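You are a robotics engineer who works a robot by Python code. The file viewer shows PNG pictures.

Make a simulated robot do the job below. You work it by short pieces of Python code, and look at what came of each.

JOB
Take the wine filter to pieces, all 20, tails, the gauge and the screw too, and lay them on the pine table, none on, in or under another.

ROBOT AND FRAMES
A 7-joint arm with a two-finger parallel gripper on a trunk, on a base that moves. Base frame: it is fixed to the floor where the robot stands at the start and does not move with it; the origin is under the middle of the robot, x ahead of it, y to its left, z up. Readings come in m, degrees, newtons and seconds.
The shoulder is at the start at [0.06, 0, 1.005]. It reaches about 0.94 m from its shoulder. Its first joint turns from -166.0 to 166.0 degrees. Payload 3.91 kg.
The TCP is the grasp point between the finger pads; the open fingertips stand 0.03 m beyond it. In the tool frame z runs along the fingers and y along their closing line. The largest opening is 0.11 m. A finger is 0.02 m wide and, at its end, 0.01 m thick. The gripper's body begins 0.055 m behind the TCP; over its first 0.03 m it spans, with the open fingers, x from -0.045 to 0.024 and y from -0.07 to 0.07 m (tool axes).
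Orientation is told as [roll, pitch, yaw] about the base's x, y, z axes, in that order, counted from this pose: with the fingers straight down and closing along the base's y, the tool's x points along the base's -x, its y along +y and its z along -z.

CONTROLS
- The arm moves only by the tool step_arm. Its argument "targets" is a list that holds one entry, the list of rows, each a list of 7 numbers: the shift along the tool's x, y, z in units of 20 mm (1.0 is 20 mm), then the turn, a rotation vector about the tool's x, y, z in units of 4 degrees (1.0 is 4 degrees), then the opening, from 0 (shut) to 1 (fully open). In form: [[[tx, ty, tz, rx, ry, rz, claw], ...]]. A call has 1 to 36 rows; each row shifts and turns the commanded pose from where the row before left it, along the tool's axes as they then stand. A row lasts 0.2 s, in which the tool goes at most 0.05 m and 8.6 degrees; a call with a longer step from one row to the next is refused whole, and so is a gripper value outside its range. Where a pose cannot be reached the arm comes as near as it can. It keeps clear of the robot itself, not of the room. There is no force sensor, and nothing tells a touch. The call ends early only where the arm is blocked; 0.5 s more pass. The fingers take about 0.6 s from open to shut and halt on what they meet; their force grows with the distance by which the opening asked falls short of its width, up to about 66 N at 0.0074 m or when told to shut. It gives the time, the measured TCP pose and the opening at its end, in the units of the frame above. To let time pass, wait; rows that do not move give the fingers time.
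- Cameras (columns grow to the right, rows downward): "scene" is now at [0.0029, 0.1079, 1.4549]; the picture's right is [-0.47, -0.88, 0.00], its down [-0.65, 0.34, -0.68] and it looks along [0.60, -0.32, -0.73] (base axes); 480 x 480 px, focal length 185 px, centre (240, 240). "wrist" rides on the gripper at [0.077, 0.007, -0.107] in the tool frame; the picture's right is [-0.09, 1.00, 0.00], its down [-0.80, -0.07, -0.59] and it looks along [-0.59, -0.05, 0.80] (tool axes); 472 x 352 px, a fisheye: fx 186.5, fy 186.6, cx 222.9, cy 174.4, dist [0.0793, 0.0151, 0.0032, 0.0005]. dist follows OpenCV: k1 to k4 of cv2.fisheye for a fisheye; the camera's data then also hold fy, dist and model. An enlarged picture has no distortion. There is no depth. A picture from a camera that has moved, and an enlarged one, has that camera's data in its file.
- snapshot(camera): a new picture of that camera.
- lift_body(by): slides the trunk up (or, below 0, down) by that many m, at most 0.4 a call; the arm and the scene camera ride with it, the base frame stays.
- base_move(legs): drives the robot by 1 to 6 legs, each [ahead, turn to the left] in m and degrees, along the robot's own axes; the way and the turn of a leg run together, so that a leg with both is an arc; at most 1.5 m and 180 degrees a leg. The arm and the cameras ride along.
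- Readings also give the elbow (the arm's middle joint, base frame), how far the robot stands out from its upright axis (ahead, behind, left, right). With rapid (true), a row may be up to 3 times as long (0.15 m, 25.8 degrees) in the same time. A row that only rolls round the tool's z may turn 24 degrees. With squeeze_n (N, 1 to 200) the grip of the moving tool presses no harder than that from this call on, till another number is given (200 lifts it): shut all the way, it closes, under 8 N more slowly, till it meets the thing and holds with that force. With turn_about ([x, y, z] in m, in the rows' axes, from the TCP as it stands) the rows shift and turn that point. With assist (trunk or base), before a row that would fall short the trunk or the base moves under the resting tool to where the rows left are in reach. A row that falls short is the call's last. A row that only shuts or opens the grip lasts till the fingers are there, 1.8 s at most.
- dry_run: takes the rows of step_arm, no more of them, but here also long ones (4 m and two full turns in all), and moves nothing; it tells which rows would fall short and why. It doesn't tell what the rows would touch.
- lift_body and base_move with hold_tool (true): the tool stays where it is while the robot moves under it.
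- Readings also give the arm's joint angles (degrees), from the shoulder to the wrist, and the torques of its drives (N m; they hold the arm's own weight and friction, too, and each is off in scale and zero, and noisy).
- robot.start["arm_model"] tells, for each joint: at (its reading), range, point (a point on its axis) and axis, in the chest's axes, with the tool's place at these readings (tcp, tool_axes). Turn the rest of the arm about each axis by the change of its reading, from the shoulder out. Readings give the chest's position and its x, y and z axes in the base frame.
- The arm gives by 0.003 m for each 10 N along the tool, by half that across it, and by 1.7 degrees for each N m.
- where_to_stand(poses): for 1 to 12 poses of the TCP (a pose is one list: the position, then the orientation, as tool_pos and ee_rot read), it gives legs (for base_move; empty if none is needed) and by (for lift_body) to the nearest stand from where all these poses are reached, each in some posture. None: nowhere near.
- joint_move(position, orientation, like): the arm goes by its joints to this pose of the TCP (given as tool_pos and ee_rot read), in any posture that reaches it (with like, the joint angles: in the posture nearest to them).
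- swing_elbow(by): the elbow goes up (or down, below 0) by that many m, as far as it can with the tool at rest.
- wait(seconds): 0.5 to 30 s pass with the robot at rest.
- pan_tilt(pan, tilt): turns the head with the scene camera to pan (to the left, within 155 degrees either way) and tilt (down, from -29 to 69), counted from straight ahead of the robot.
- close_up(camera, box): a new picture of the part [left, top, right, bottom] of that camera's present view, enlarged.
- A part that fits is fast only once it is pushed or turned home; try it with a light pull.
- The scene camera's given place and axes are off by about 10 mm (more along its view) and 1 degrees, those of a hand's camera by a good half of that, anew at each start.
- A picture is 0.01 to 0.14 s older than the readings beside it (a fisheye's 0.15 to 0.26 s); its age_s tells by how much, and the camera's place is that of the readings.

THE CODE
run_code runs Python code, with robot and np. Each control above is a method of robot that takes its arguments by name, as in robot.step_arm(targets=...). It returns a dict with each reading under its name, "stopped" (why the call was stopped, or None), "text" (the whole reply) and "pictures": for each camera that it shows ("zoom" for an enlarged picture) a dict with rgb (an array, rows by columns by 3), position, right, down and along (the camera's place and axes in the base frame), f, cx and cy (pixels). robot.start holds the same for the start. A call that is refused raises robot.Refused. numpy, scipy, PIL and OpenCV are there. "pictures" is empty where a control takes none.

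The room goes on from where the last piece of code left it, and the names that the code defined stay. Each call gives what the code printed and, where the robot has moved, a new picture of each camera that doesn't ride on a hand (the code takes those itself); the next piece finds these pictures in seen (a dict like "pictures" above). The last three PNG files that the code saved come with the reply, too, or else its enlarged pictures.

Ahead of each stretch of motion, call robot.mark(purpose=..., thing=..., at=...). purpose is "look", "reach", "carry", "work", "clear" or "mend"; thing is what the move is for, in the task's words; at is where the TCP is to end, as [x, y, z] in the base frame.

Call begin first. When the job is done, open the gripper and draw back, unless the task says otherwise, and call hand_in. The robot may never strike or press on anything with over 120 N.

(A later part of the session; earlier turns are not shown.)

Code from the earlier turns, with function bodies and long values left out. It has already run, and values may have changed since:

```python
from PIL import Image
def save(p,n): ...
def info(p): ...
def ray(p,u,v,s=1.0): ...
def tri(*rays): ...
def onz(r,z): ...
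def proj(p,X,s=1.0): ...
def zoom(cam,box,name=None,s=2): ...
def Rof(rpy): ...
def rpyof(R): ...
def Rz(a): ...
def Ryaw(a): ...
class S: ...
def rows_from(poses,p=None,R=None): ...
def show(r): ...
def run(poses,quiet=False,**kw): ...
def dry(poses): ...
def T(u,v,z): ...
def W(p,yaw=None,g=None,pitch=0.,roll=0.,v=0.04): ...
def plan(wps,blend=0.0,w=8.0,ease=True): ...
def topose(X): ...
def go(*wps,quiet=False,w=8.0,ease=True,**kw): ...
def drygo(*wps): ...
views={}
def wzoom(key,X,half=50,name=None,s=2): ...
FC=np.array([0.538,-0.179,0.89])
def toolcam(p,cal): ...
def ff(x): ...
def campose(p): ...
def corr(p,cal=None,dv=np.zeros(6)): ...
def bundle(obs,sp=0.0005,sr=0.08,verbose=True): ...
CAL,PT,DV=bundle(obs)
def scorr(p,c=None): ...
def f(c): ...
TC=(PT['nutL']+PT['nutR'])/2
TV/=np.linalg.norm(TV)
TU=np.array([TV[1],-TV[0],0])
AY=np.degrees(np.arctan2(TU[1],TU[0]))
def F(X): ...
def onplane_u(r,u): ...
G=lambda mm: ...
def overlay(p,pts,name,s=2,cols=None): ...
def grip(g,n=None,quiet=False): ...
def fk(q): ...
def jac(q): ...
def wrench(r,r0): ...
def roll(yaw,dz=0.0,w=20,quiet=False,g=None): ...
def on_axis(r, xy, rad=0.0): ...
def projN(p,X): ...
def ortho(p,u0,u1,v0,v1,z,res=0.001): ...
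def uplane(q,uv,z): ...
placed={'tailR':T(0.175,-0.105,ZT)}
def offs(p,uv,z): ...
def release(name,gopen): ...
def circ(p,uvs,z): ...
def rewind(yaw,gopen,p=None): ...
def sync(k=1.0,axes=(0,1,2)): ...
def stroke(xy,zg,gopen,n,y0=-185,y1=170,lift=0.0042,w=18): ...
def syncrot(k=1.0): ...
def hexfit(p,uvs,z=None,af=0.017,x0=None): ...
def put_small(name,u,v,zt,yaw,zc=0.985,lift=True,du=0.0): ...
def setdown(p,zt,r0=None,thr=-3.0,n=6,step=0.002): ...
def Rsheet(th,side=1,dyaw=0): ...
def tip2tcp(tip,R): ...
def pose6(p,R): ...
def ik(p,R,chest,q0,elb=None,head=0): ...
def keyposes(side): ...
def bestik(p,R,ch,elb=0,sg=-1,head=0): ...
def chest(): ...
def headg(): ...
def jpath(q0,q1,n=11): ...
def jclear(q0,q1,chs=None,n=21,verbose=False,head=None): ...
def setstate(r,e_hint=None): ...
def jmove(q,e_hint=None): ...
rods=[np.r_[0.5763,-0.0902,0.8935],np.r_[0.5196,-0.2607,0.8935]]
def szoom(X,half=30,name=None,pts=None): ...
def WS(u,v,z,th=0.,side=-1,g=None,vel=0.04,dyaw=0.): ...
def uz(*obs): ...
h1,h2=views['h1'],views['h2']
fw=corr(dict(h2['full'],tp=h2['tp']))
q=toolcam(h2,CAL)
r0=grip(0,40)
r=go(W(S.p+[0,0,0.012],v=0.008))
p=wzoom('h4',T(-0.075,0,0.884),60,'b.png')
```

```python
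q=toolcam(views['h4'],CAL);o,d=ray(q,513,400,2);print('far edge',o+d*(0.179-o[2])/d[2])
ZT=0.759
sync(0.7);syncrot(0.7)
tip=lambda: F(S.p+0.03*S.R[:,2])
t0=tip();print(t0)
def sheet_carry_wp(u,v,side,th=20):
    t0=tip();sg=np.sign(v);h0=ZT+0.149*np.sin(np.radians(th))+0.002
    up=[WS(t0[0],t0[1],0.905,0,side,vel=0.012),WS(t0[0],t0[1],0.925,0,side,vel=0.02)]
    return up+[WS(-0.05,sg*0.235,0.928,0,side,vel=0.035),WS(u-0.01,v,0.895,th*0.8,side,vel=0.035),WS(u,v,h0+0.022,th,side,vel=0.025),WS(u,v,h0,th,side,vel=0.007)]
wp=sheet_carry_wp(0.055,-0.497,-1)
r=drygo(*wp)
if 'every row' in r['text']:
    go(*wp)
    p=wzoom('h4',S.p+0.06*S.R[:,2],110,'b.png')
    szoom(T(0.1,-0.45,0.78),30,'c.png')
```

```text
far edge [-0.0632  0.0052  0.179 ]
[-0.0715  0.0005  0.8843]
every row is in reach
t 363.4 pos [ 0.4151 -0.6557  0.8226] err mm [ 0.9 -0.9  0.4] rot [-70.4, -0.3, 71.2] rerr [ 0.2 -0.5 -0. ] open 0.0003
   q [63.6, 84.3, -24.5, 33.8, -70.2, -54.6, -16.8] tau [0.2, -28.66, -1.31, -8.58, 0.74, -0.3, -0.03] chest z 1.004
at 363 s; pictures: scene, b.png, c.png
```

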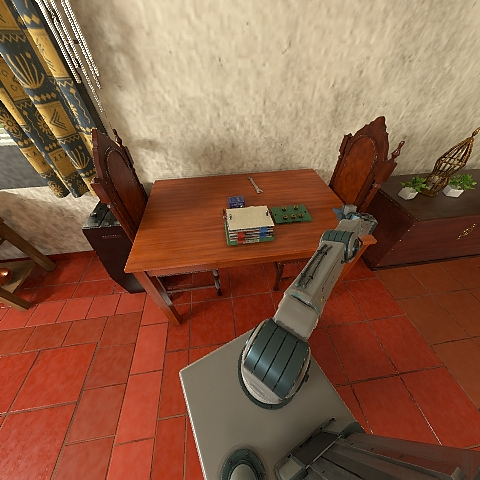

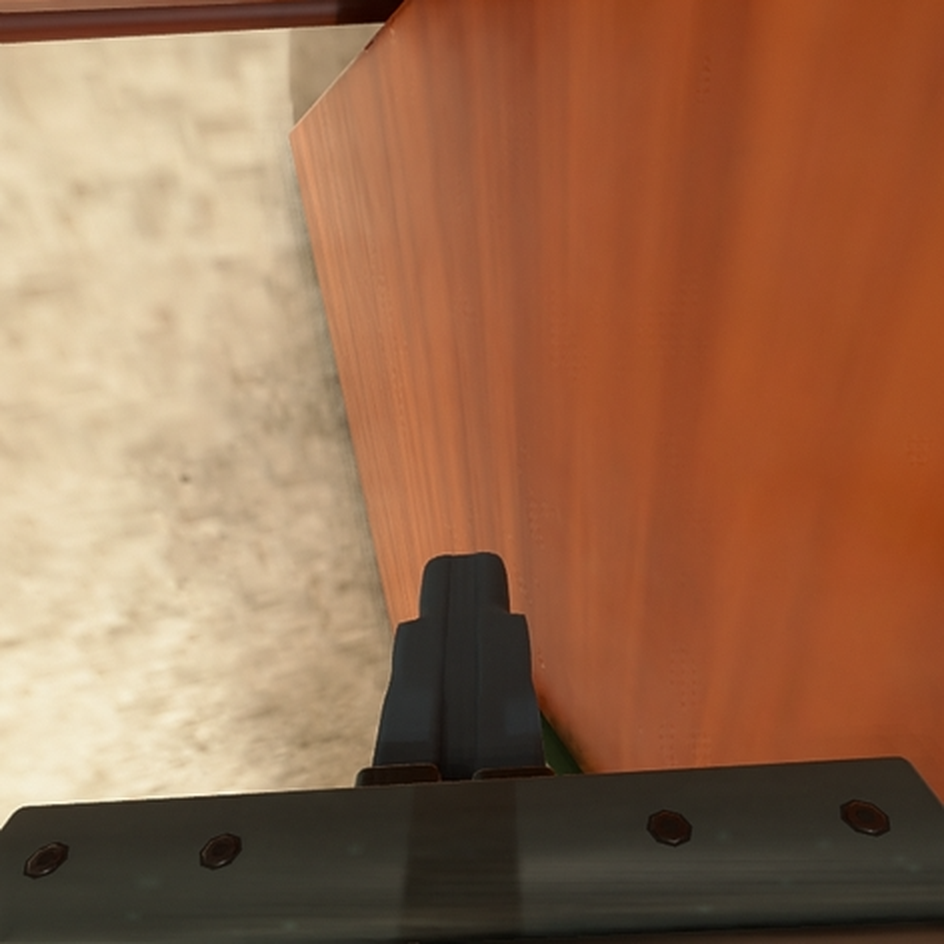

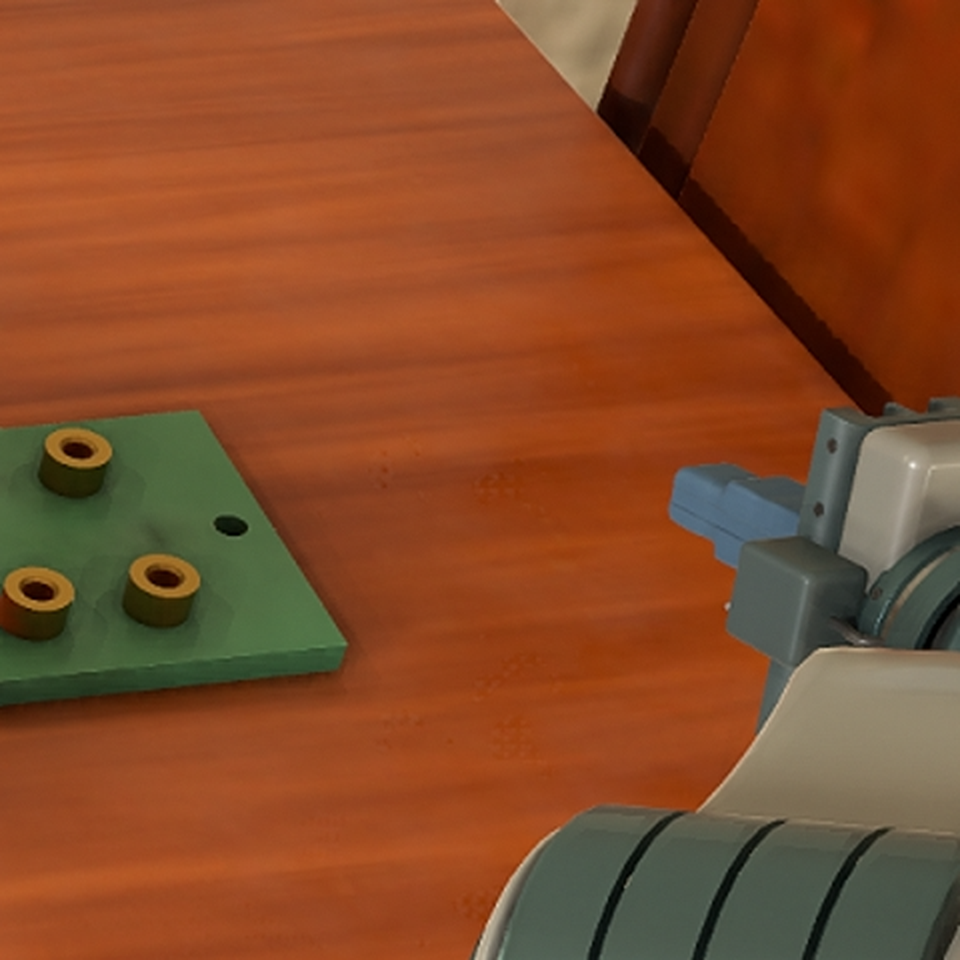

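```python
szoom(FC,32,'a.png',rods+[T(-0.078,0.105,0.867),T(-0.078,-0.105,0.867)])
szoom(rods[0],10,'b.png');szoom(rods[1],10,'c.png')
```

```text
at 363 s; pictures: a.png, b.png, c.png
```

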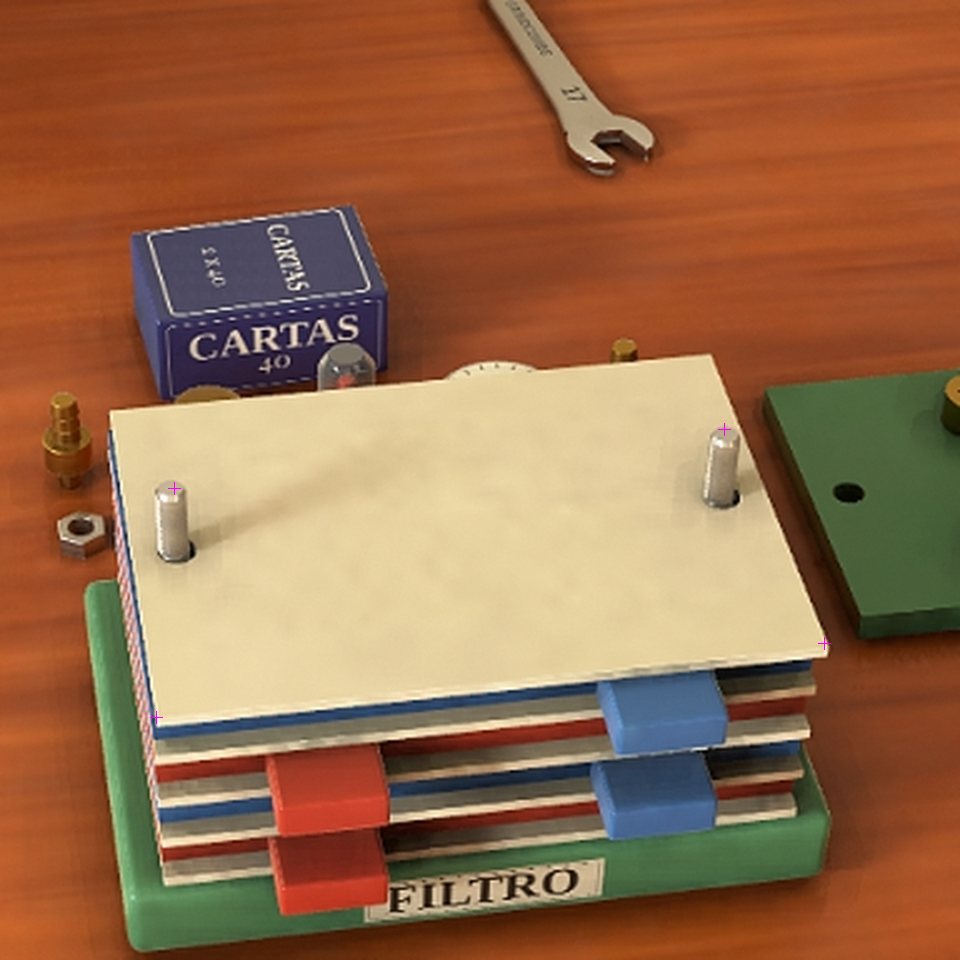

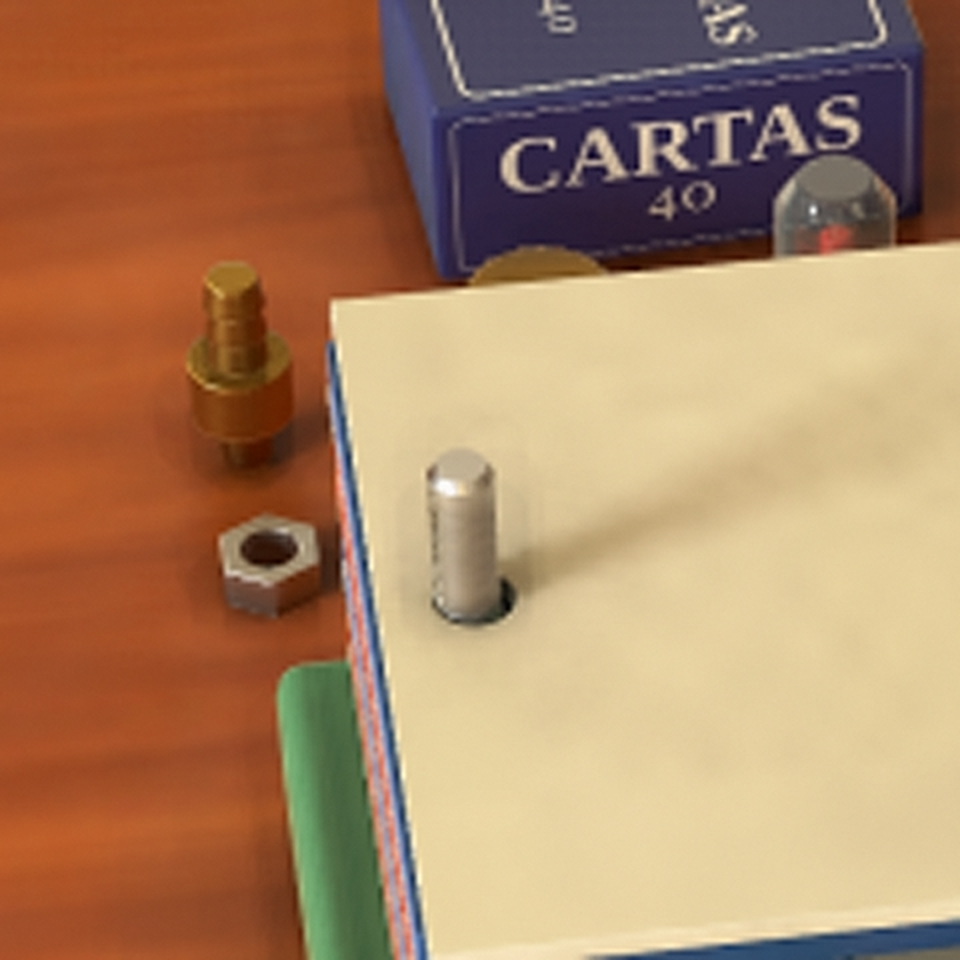

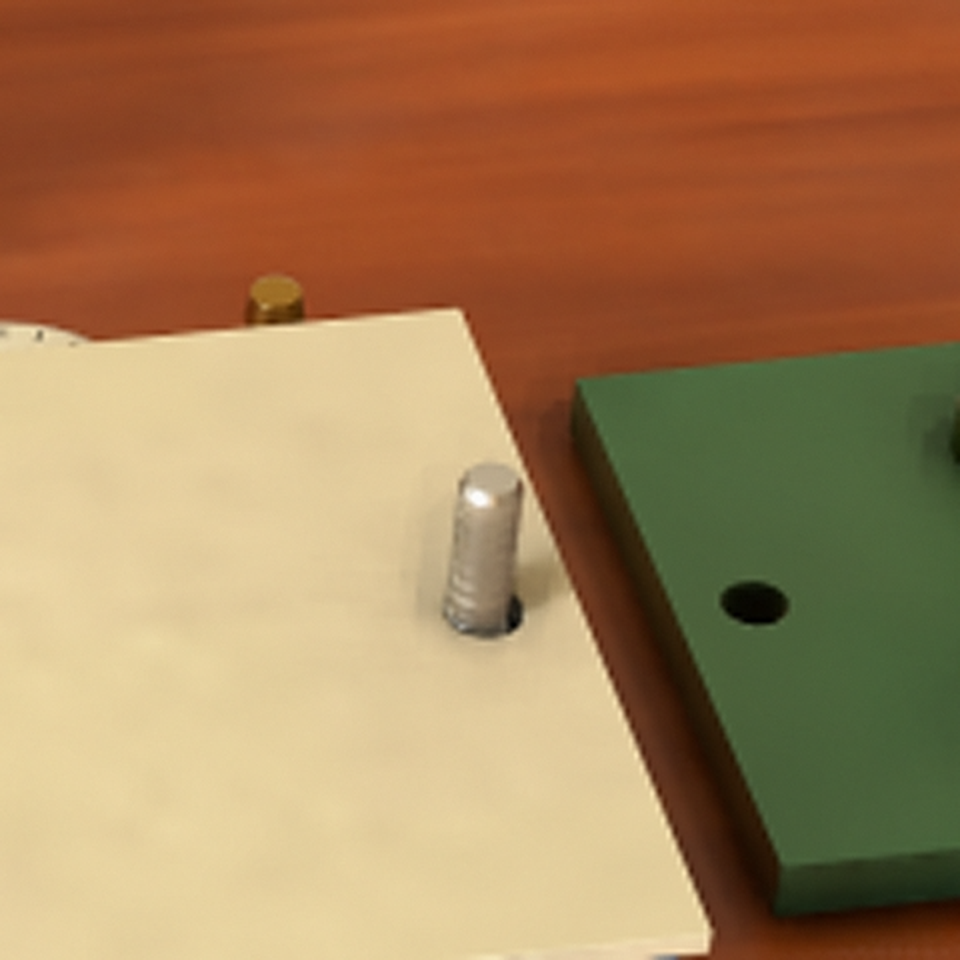

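```python
robot.mark(purpose='mend',thing='top filter sheet',at=list(T(-0.10,0,0.874)))
sync(0.7);syncrot(0.7)
wp=[WS(0.03,-0.47,0.885,14,g=G(21.5)),WS(-0.075,-0.22,0.93,0),WS(-0.090,-0.02,0.925,0),WS(-0.094,0,0.895,0,vel=0.025),WS(-0.094,0,0.8735,0,vel=0.015)]
r=drygo(*wp)
if 'every row' in r['text']:
    go(*wp)
    p=wzoom('h2',T(-0.078,0,0.866),45,'a.png')
    print('tips',F(p['tp']+0.03*p['tR'][:,2]),F(campose(p)[0]+0.03*p['tR'][:,2]))
```

```text
every row is in reach
t 367.3 pos [ 0.4312 -0.1351  0.873 ] err mm [-0.1  0.6 -0.5] rot [-90.0, 0.3, 71.1] rerr [-0.3  0.1 -0.1] open 0.0207
   q [32.6, 49.4, 2.4, 140.9, -11.9, -99.6, -94.1] tau [-0.1, -17.34, 0.81, -0.97, -0.03, -1.03, -0.07] chest z 1.0068 
tips [-0.0943  0.0005  0.873 ] [-0.0934  0.0014  0.8723]
at 367 s; pictures: scene, a.png
```

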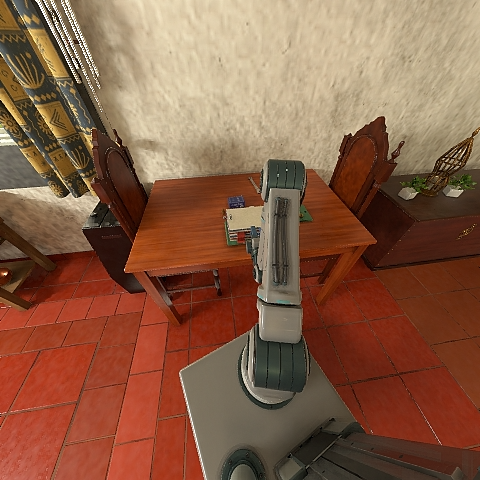

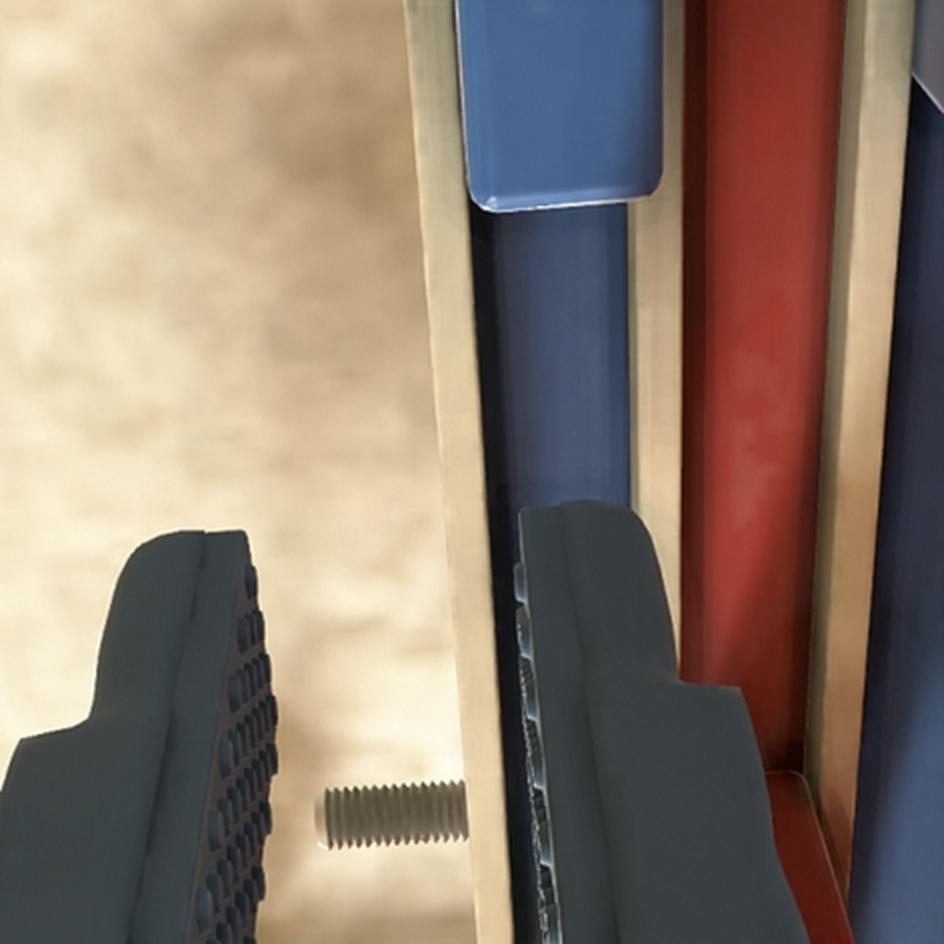

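```python
r0=S.last
r=go(W(S.p+[0,0,0.0005]+0.010*TU,v=0.01),W(S.p+[0,0,0.0005]+0.0232*TU,v=0.005));print(wrench(r,r0))
r0=grip(0,200)
robot.mark(purpose='carry',thing='top filter sheet',at=list(T(0.02,-0.497,0.82)))
r=go(W(S.p+[0,0,0.012]+0.0008*TV,v=0.006));print(wrench(r,r0))
p=wzoom('h3',S.p+0.04*S.R[:,2],75,'a.png')
r=go(W(S.p+[0,0,0.010],v=0.005));print(wrench(r,r0))
p=wzoom('h4',S.p+0.04*S.R[:,2],75,'b.png')
Image.fromarray(p['full']['rgb']).resize((944,704),Image.LANCZOS).save('c.png')
```

```text
t 369.3 pos [ 0.4532 -0.1418  0.873 ] err mm [-0.1  1.4 -1. ] rot [-89.9, 0.2, 71.1] rerr [-0.2  0.2 -0.1] open 0.0206
   q [32.0, 49.3, 2.6, 137.3, -11.0, -96.0, -93.4] tau [-0.16, -17.11, 0.56, -1.52, -0.14, -0.86, -0.09] chest z 1.0068 
[ 1.4506 -1.4529 -0.9234 -0.0264 -0.0146  0.3052]
t 369.8 pos [ 0.4532 -0.1418  0.8727] err mm [-0.1  1.4 -1.3] rot [-89.9, 0.2, 71.1] rerr [-0.2  0.2 -0.1] open 0.0024
   q [32.0, 49.3, 2.6, 137.3, -11.0, -95.9, -93.4] tau [0.14, -18.36, 0.7, -1.41, -0.07, -1.14, -0.06] chest z 1.0067 
t 370.9 pos [ 0.4538 -0.1404  0.8844] err mm [ 0.2  2.  -1.6] rot [-89.9, 0.2, 71.1] rerr [-0.2  0.2 -0.1] open 0.0024
   q [32.8, 46.9, 3.7, 138.1, -11.0, -94.3, -93.8] tau [-0.09, -17.7, 0.8, -1.65, -0.07, -1.17, -0.03] chest z 1.0059 
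[ 0.6883  0.2254 -0.811  -0.031  -0.1773 -0.0935]
t 372.2 pos [ 0.4535 -0.1424  0.895 ] err mm [-0.1  0.  -1. ] rot [-89.9, 0.2, 71.1] rerr [-0.2  0.2 -0.1] open 0.0024
   q [32.8, 45.1, 3.6, 138.8, -10.9, -93.1, -93.4] tau [-0.15, -17.59, 1.01, -1.7, -0.01, -1.13, -0.08] chest z 1.0059 
[ 1.2547  0.6614 -1.0504 -0.0794 -0.1657 -0.2712]
at 372 s; pictures: scene, a.png, b.png, c.png
```

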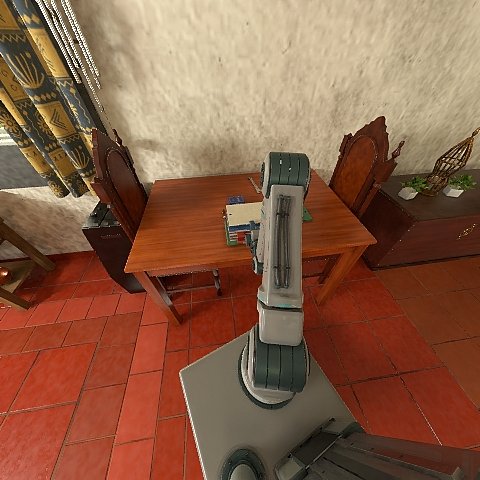

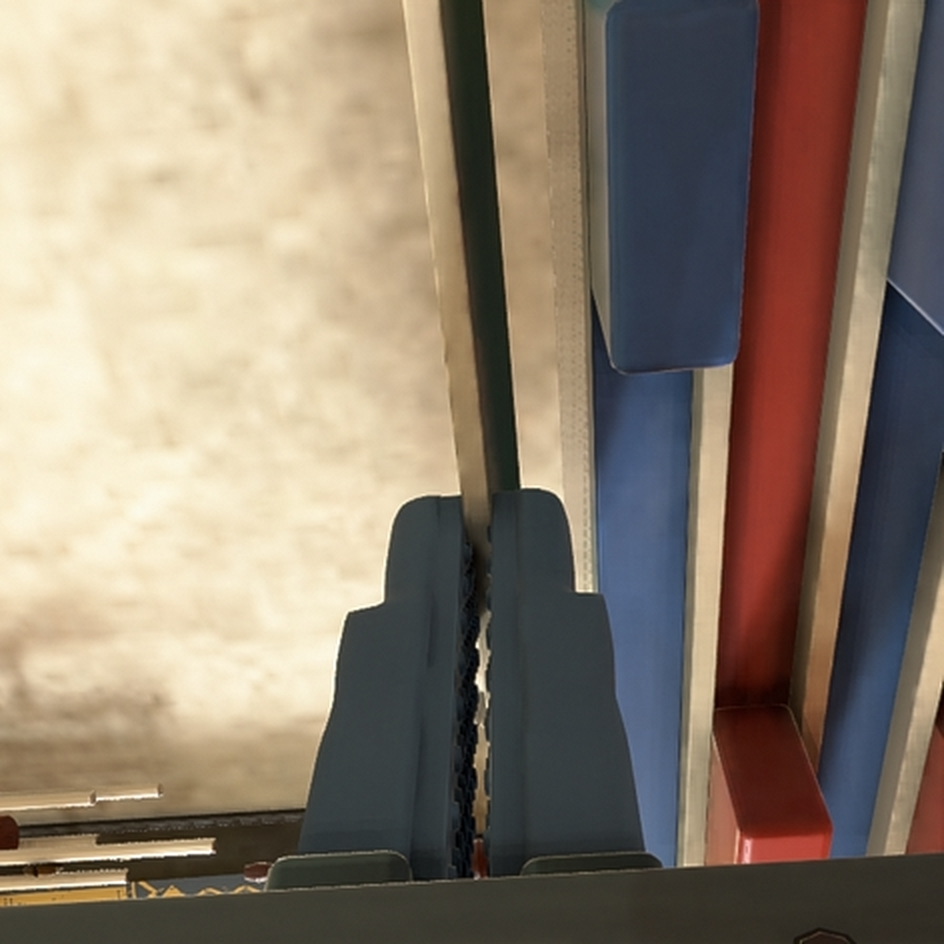

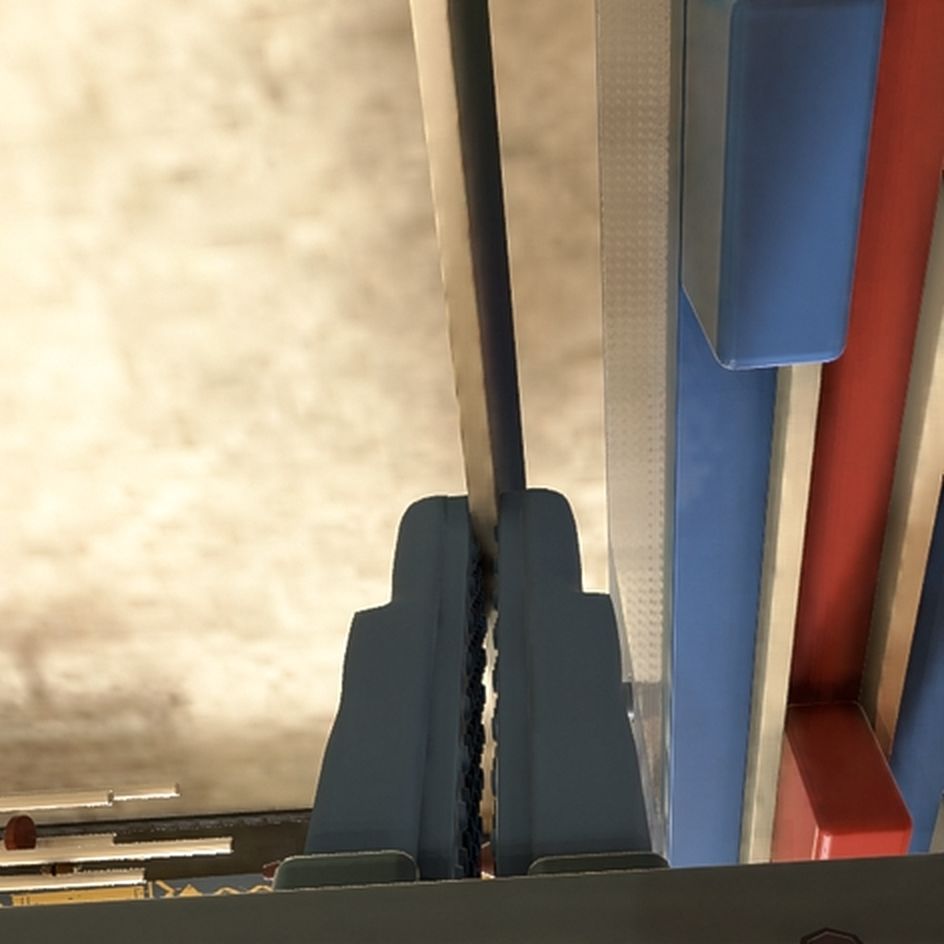

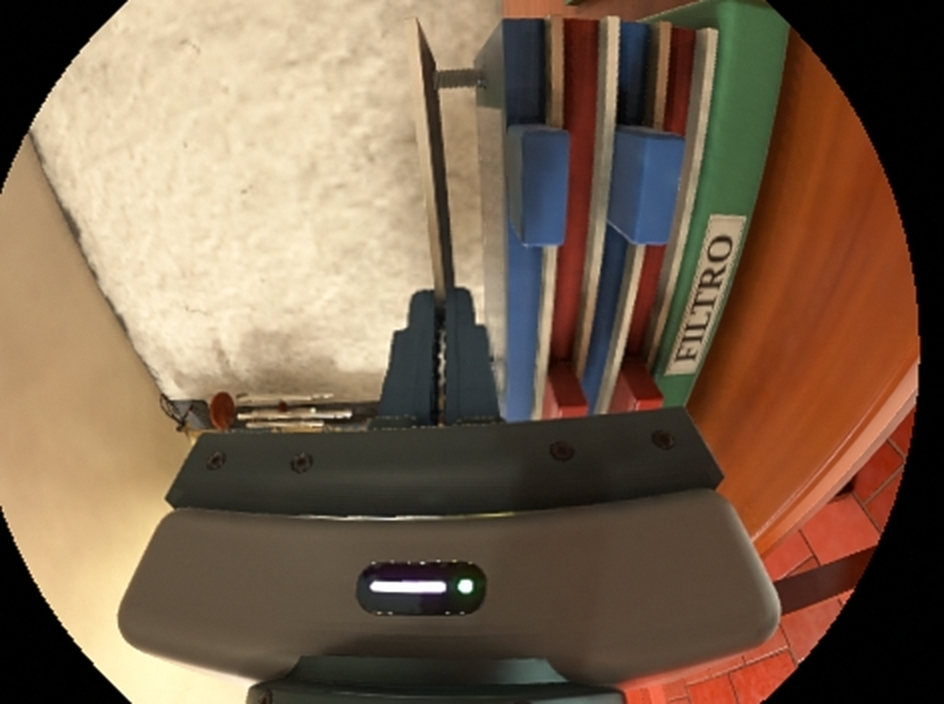

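```python
r=go(W(S.p+[0,0,0.008],v=0.005),W(S.p+[0,0,0.026],v=0.01));print(wrench(r,r0))
p=wzoom('h4',S.p+0.04*S.R[:,2],75,'b.png')
Image.fromarray(p['full']['rgb']).resize((944,704),Image.LANCZOS).save('c.png')
```

```text
t 373.5 pos [ 0.4526 -0.1424  0.9207] err mm [-1.   0.  -1.3] rot [-89.9, 0.3, 71.1] rerr [-0.3  0.2 -0.1] open 0.0024
   q [32.6, 40.1, 3.5, 140.1, -10.6, -89.6, -92.5] tau [0.06, -16.1, 0.68, -2.45, -0.05, -1.31, -0.06] chest z 1.0059 
[ 2.2317 -1.0097 -2.6382 -0.2105 -0.6044  0.0172]
at 373 s; pictures: scene, b.png, c.png
```

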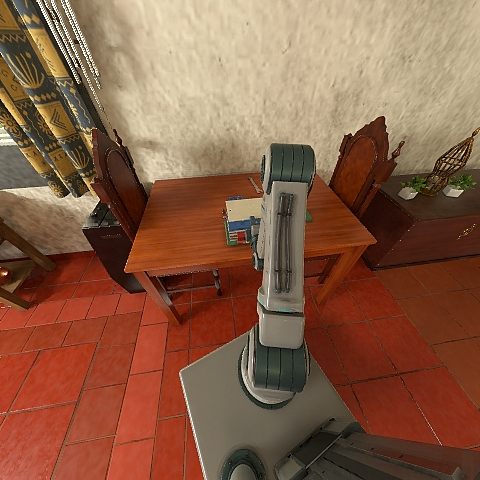

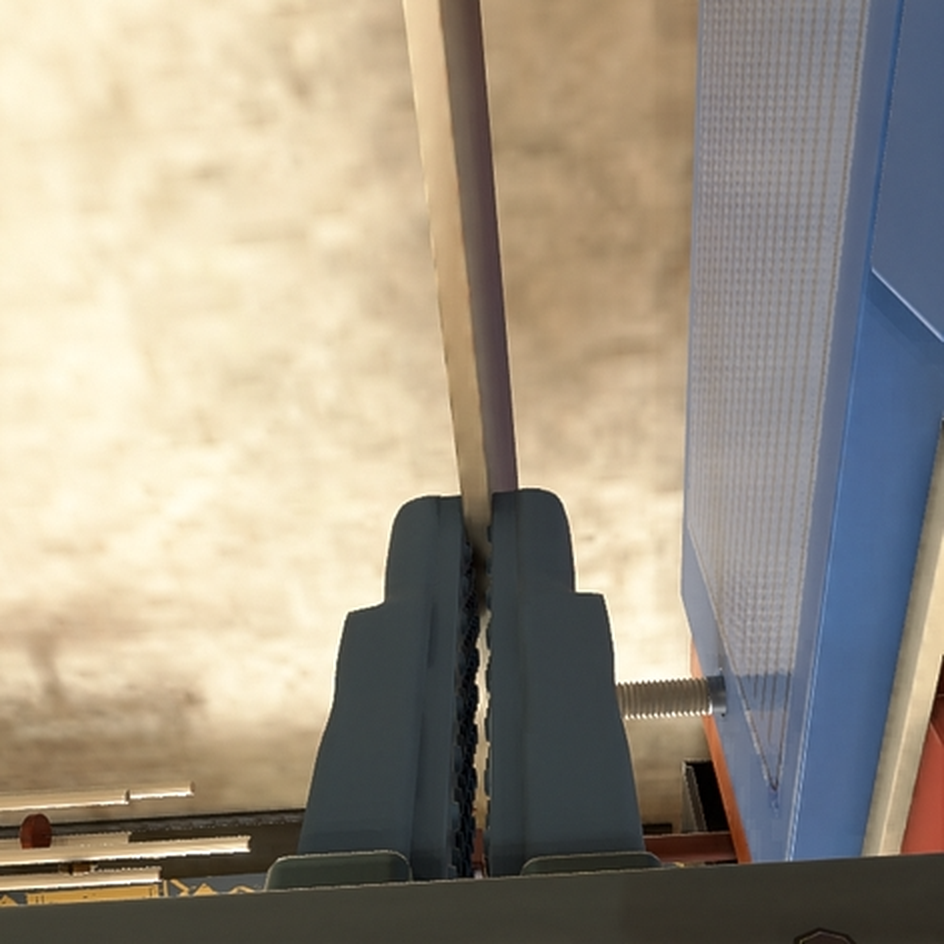

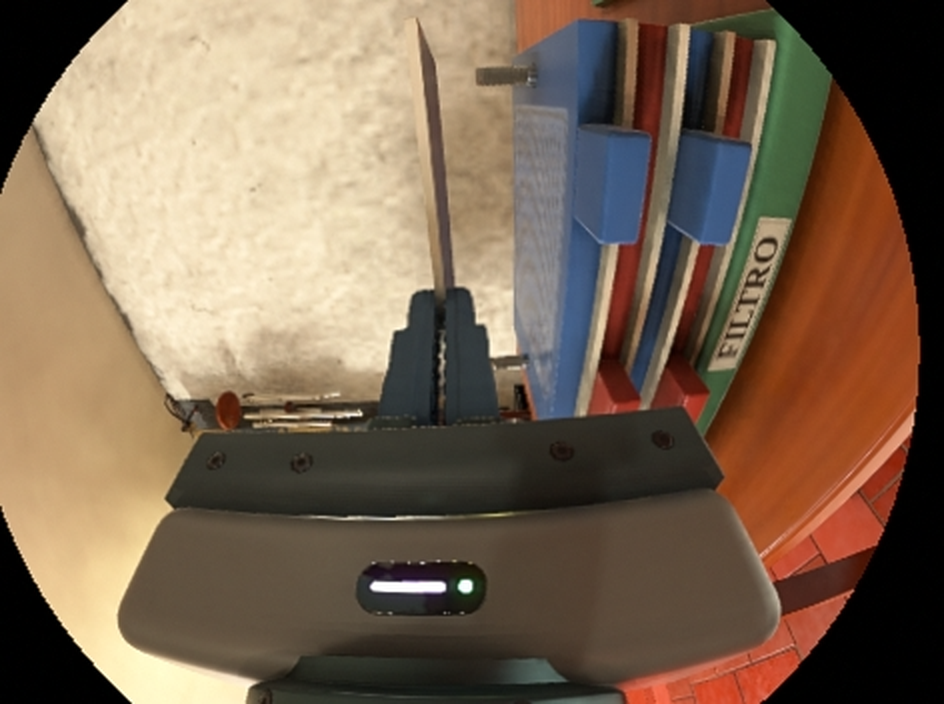

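```python
def plan(wps,blend=0.0,w=8.0,ease=True):
    P=[np.r_[S.p,S.e,S.g]];N=[]
    for a in wps:
        x=np.r_[a['p'],P[-1][3:6] if a['e'] is None else a['e'],P[-1][6] if a['g'] is None else a['g']]
        d=x-P[-1]
        n=max(np.linalg.norm(d[:3])/a['v'],np.linalg.norm(d[3:6])/w,abs(d[6])/0.3,0.5)
        P.append(x);N.append(n)
    P=np.array(P);t=np.r_[0,np.cumsum(N)]
    n=int(np.ceil(t[-1]));tt=np.linspace(0,t[-1],n*20+1)
    X=np.stack([np.interp(tt,t,P[:,k]) for k in range(7)],1)
    if ease:
        k=20*int(ease)
        X=np.vstack([np.repeat(X[:1],k,0),X,np.repeat(X[-1:],k,0)])
        X=np.stack([np.convolve(X[:,j],np.ones(k+1)/(k+1),'valid') for j in range(7)],1)
    X=X[20::20]; X[-1]=P[-1]
    return X
def sheet_carry_wp(u,v,side,th=20):
    sg=np.sign(v);h0=ZT+0.149*np.sin(np.radians(th))+0.002
    return [WS(-0.05,sg*0.235,0.93,0,side,vel=0.03),WS(u-0.01,v,0.895,th*0.8,side,vel=0.03),WS(u,v,h0+0.016,th,side,vel=0.022),WS(u,v,h0,th,side,vel=0.006)]
sync(0.5);syncrot(0.6)
wp=sheet_carry_wp(0.055,-0.497,-1)
r=drygo(*wp)
if 'every row' in r['text']:
    go(*wp,ease=2)
    p=wzoom('h4',S.p+0.06*S.R[:,2],110,'b.png')
    szoom(T(0.1,-0.45,0.78),30,'c.png')
```

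```text
every row is in reach
t 378.7 pos [ 0.4155 -0.6522  0.8213] err mm [ 1.3  2.6 -0.9] rot [-70.2, 0.0, 71.3] rerr [-0.1 -0.2  0.1] open 0.0024
   q [63.7, 83.8, -22.8, 34.7, -71.4, -54.2, -17.9] tau [0.6, -27.67, -0.74, -8.63, 0.73, -0.39, 0.0] chest z 1.0062
at 379 s; pictures: scene, b.png, c.png
```

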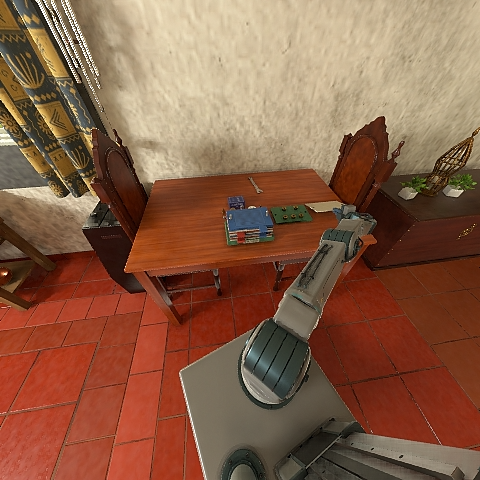

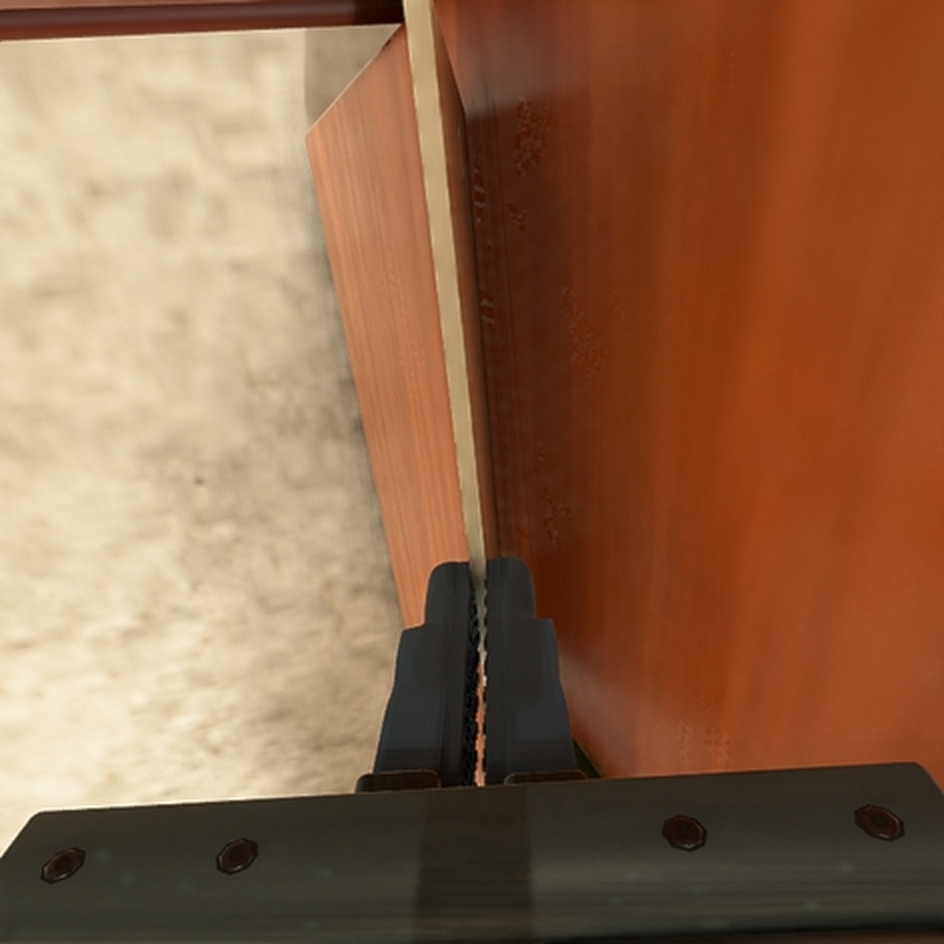

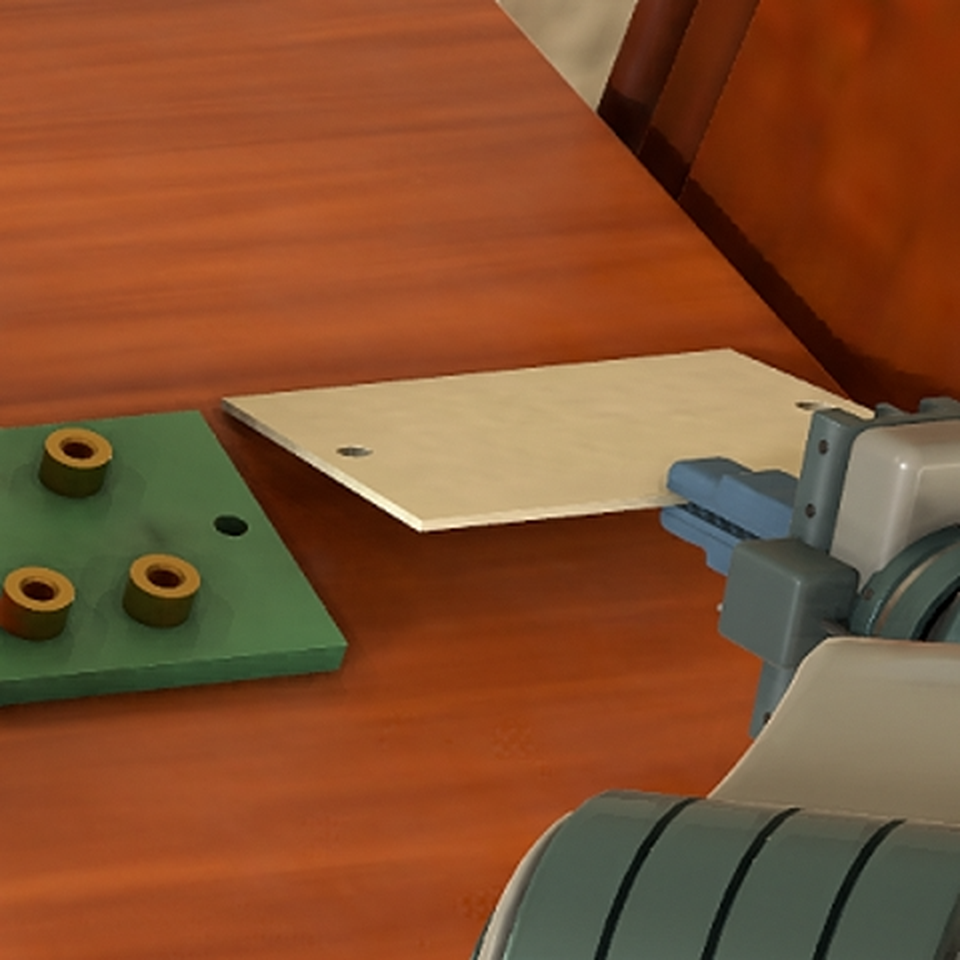

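```python
def lower_edge(o=85,fw=0.005,n=7):
    p0=S.p.copy()
    poses=[(p0+fw*TU*(i+1)/n,S.R.copy(),G(o)*(i+1)/n) for i in range(n)]
    return run(poses)
r0=S.last
r=lower_edge();print(wrench(r,r0))
p=wzoom('h4',S.p+0.03*S.R[:,2]+[0,0,-0.04],60,'b.png')
szoom(T(0.1,-0.45,0.78),30,'c.png')
```

```text
t 381.7 pos [ 0.4206 -0.655   0.8208] err mm [ 1.7  1.4 -1.4] rot [-69.7, -0.1, 71.4] rerr [0.2 0.3 0.2] open 0.0847
   q [63.8, 85.2, -23.5, 31.6, -72.4, -53.5, -15.3] tau [0.32, -28.42, -0.88, -8.11, 0.84, -0.24, -0.09] chest z 1.0062 
[-0.6011  2.6771  0.6538 -0.319   0.0108 -0.5957]
at 382 s; pictures: scene, b.png, c.png
```

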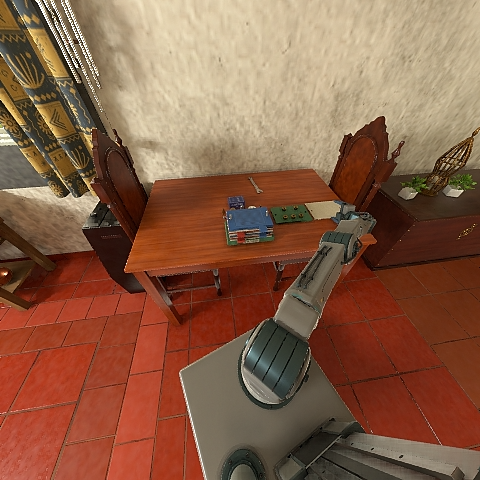

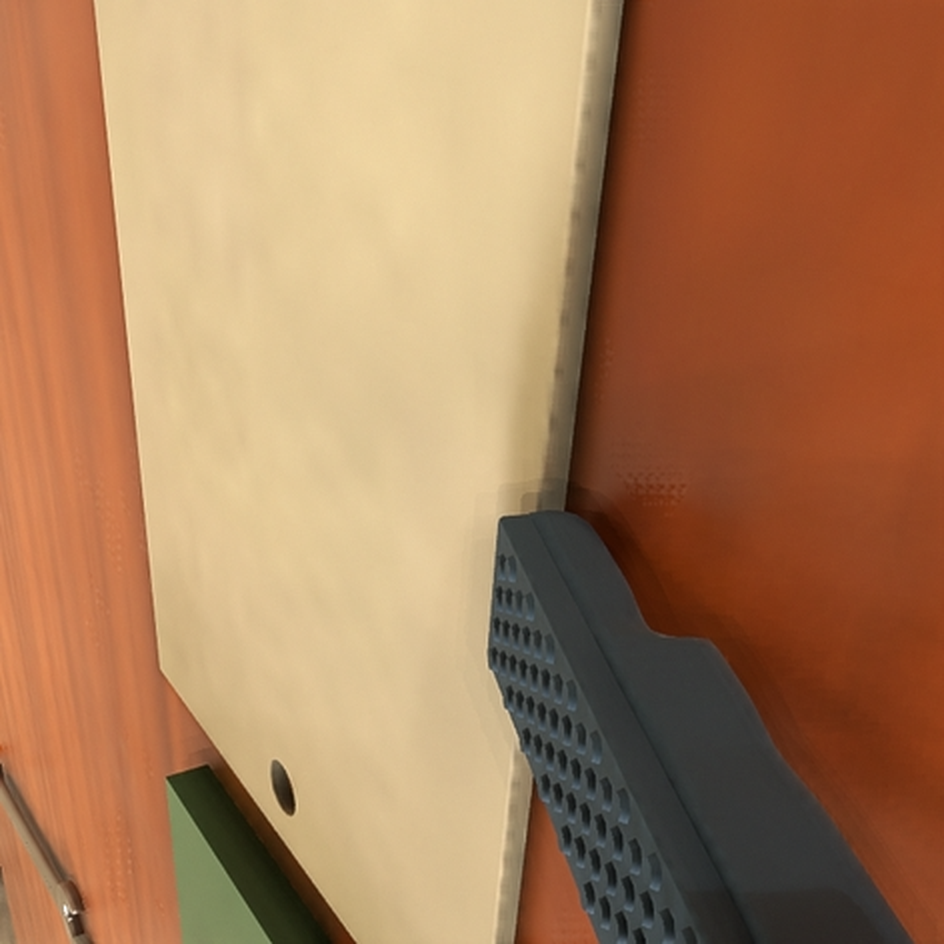

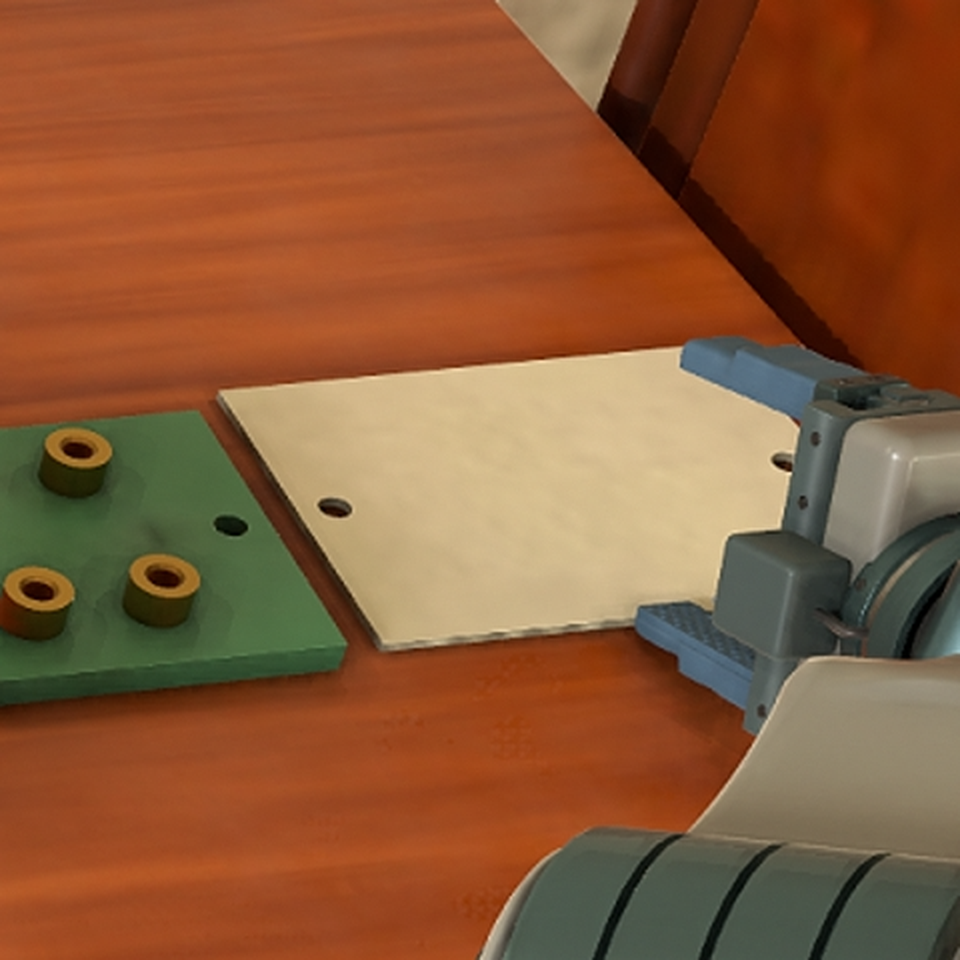

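```python
placed['sheet1']=T(0.122,-0.495,ZT)
sync(0.6);syncrot(0.6)
t0=tip();print(t0)
def WP(u,v,ztip,yaw,g=None,vel=0.04): return W(T(u,v,ztip+0.03),yaw,g,v=vel)
for yw in (AY+180,AY):
    wp=[WS(t0[0]-0.015,t0[1],t0[2]+0.004,20,-1,vel=0.012),WS(t0[0]-0.04,t0[1]+0.02,0.87,28,-1,g=G(65)),W(T(-0.07,-0.25,0.94),(AY+90+yw)/2,G(55),roll=-25),WP(-0.083,-0.0523,0.92,yw,G(52)),WP(-0.083,-0.0523,0.8505,yw),WP(-0.083,-0.0523,0.92,yw),WP(-0.13,-0.32,0.92,yw),WP(-0.13,-0.32,0.761,yw)]
    print(yw);r=drygo(*wp)
```

```text
[ 0.0606 -0.4958  0.811 ]
161.22987465346205
every row is in reach
-18.77012534653795
every row is in reach
at 382 s; pictures: scene
```

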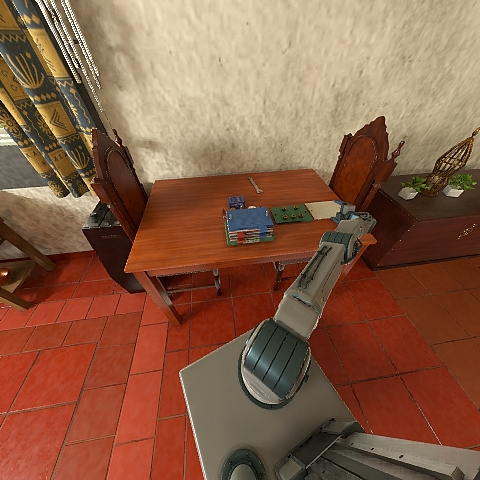

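```python
yw=AY+180
robot.mark(purpose='clear',thing='top filter sheet',at=list(T(0.0,-0.48,0.87)))
wp=[WS(t0[0]-0.015,t0[1],t0[2]+0.004,20,-1,vel=0.012),WS(t0[0]-0.04,t0[1]+0.02,0.87,28,-1,g=G(65)),W(T(-0.07,-0.25,0.94),(AY+90+yw)/2,G(55),roll=-25),WP(-0.083,-0.0523,0.92,yw,G(52)),WP(-0.083,-0.0523,0.885,yw,vel=0.025)]
go(*wp[:2],quiet=True)
robot.mark(purpose='reach',thing='first blue plate',at=list(T(-0.083,-0.0523,0.881)))
go(*wp[2:])
p=wzoom('p1',T(-0.085,-0.0523,0.863),50); overlay(corr(p),[T(-0.1,-0.0695,0.863),T(-0.1,-0.035,0.863),T(-0.0705,-0.0695,0.863),T(-0.0705,-0.035,0.863)],'a.png')
```

```text
t 386.9 pos [ 0.4533 -0.1971  0.9143] err mm [-0.   1.3 -0.7] rot [0.0, 0.1, 161.1] rerr [-0.  -0.1 -0.1] open 0.0527
   q [0.0, 41.1, -45.1, 94.6, -146.8, -58.4, -36.7] tau [0.24, -19.05, -3.98, -7.12, 0.01, 0.02, -0.02] chest z 1.0065
at 387 s; pictures: scene, a.png
```

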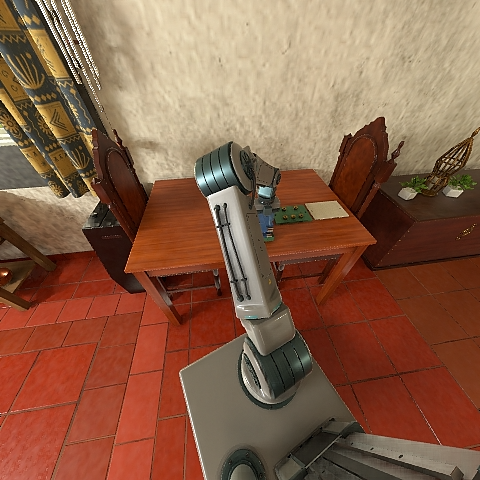

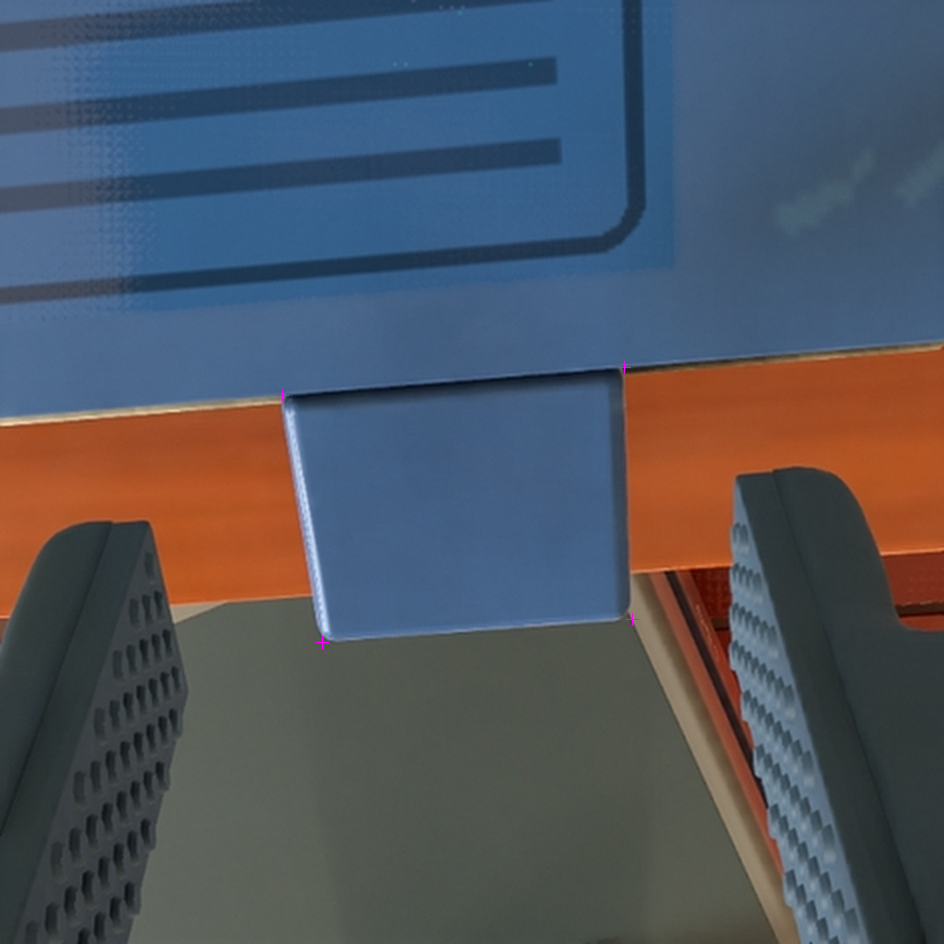

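```python
sync(0.6)
r00=go(W(T(-0.083,-0.0523,0.8815),g=G(46),v=0.015))
r0=grip(0,200);print(wrench(r0,r00))
robot.mark(purpose='carry',thing='first blue plate',at=list(T(-0.13,-0.32,0.792)))
pa=wzoom('p2',S.p+[0,0,-0.02]+0.05*TU,110,'a.png')
r=go(W(S.p+[0,0,0.011],v=0.004));print(wrench(r,r0))
pb=wzoom('p3',S.p+[0,0,-0.02]+0.05*TU,110,'b.png')
szoom(FC+[-0.03,-0.05,-0.02],22,'c.png')
```

```text
t 387.9 pos [ 0.4554 -0.2003  0.8808] err mm [ 2.1 -1.9 -0.7] rot [0.0, 0.1, 161.1] rerr [-0.  -0.1 -0.1] open 0.0466
   q [1.2, 43.7, -43.3, 95.8, -144.6, -55.0, -38.4] tau [-0.28, -19.41, -4.07, -6.04, 0.0, 0.1, -0.02] chest z 1.0065 
t 388.7 pos [ 0.4553 -0.2001  0.881 ] err mm [ 2.  -1.7 -0.5] rot [0.0, 0.1, 161.1] rerr [-0.  -0.1 -0.1] open 0.0345
   q [1.2, 43.7, -43.3, 95.8, -144.5, -55.0, -38.3] tau [-0.03, -18.06, -3.46, -5.87, 0.01, 0.11, -0.06] chest z 1.0065 
[ 0.7555 -0.6579 -2.5181  0.1391  0.1012  0.0413]
t 389.9 pos [ 0.4528 -0.1998  0.8925] err mm [-0.5 -1.4  0. ] rot [0.1, -0.1, 161.1] rerr [-0.1  0.1 -0.1] open 0.0345
   q [0.7, 42.9, -44.1, 95.4, -145.4, -56.3, -37.8] tau [0.52, -20.61, -4.23, -7.2, 0.18, 0.19, -0.06] chest z 1.0065 
[ 0.2684 -0.7544  4.5618  0.1884 -0.1491 -0.0035]
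at 390 s; pictures: scene, a.png, b.png, c.png
```

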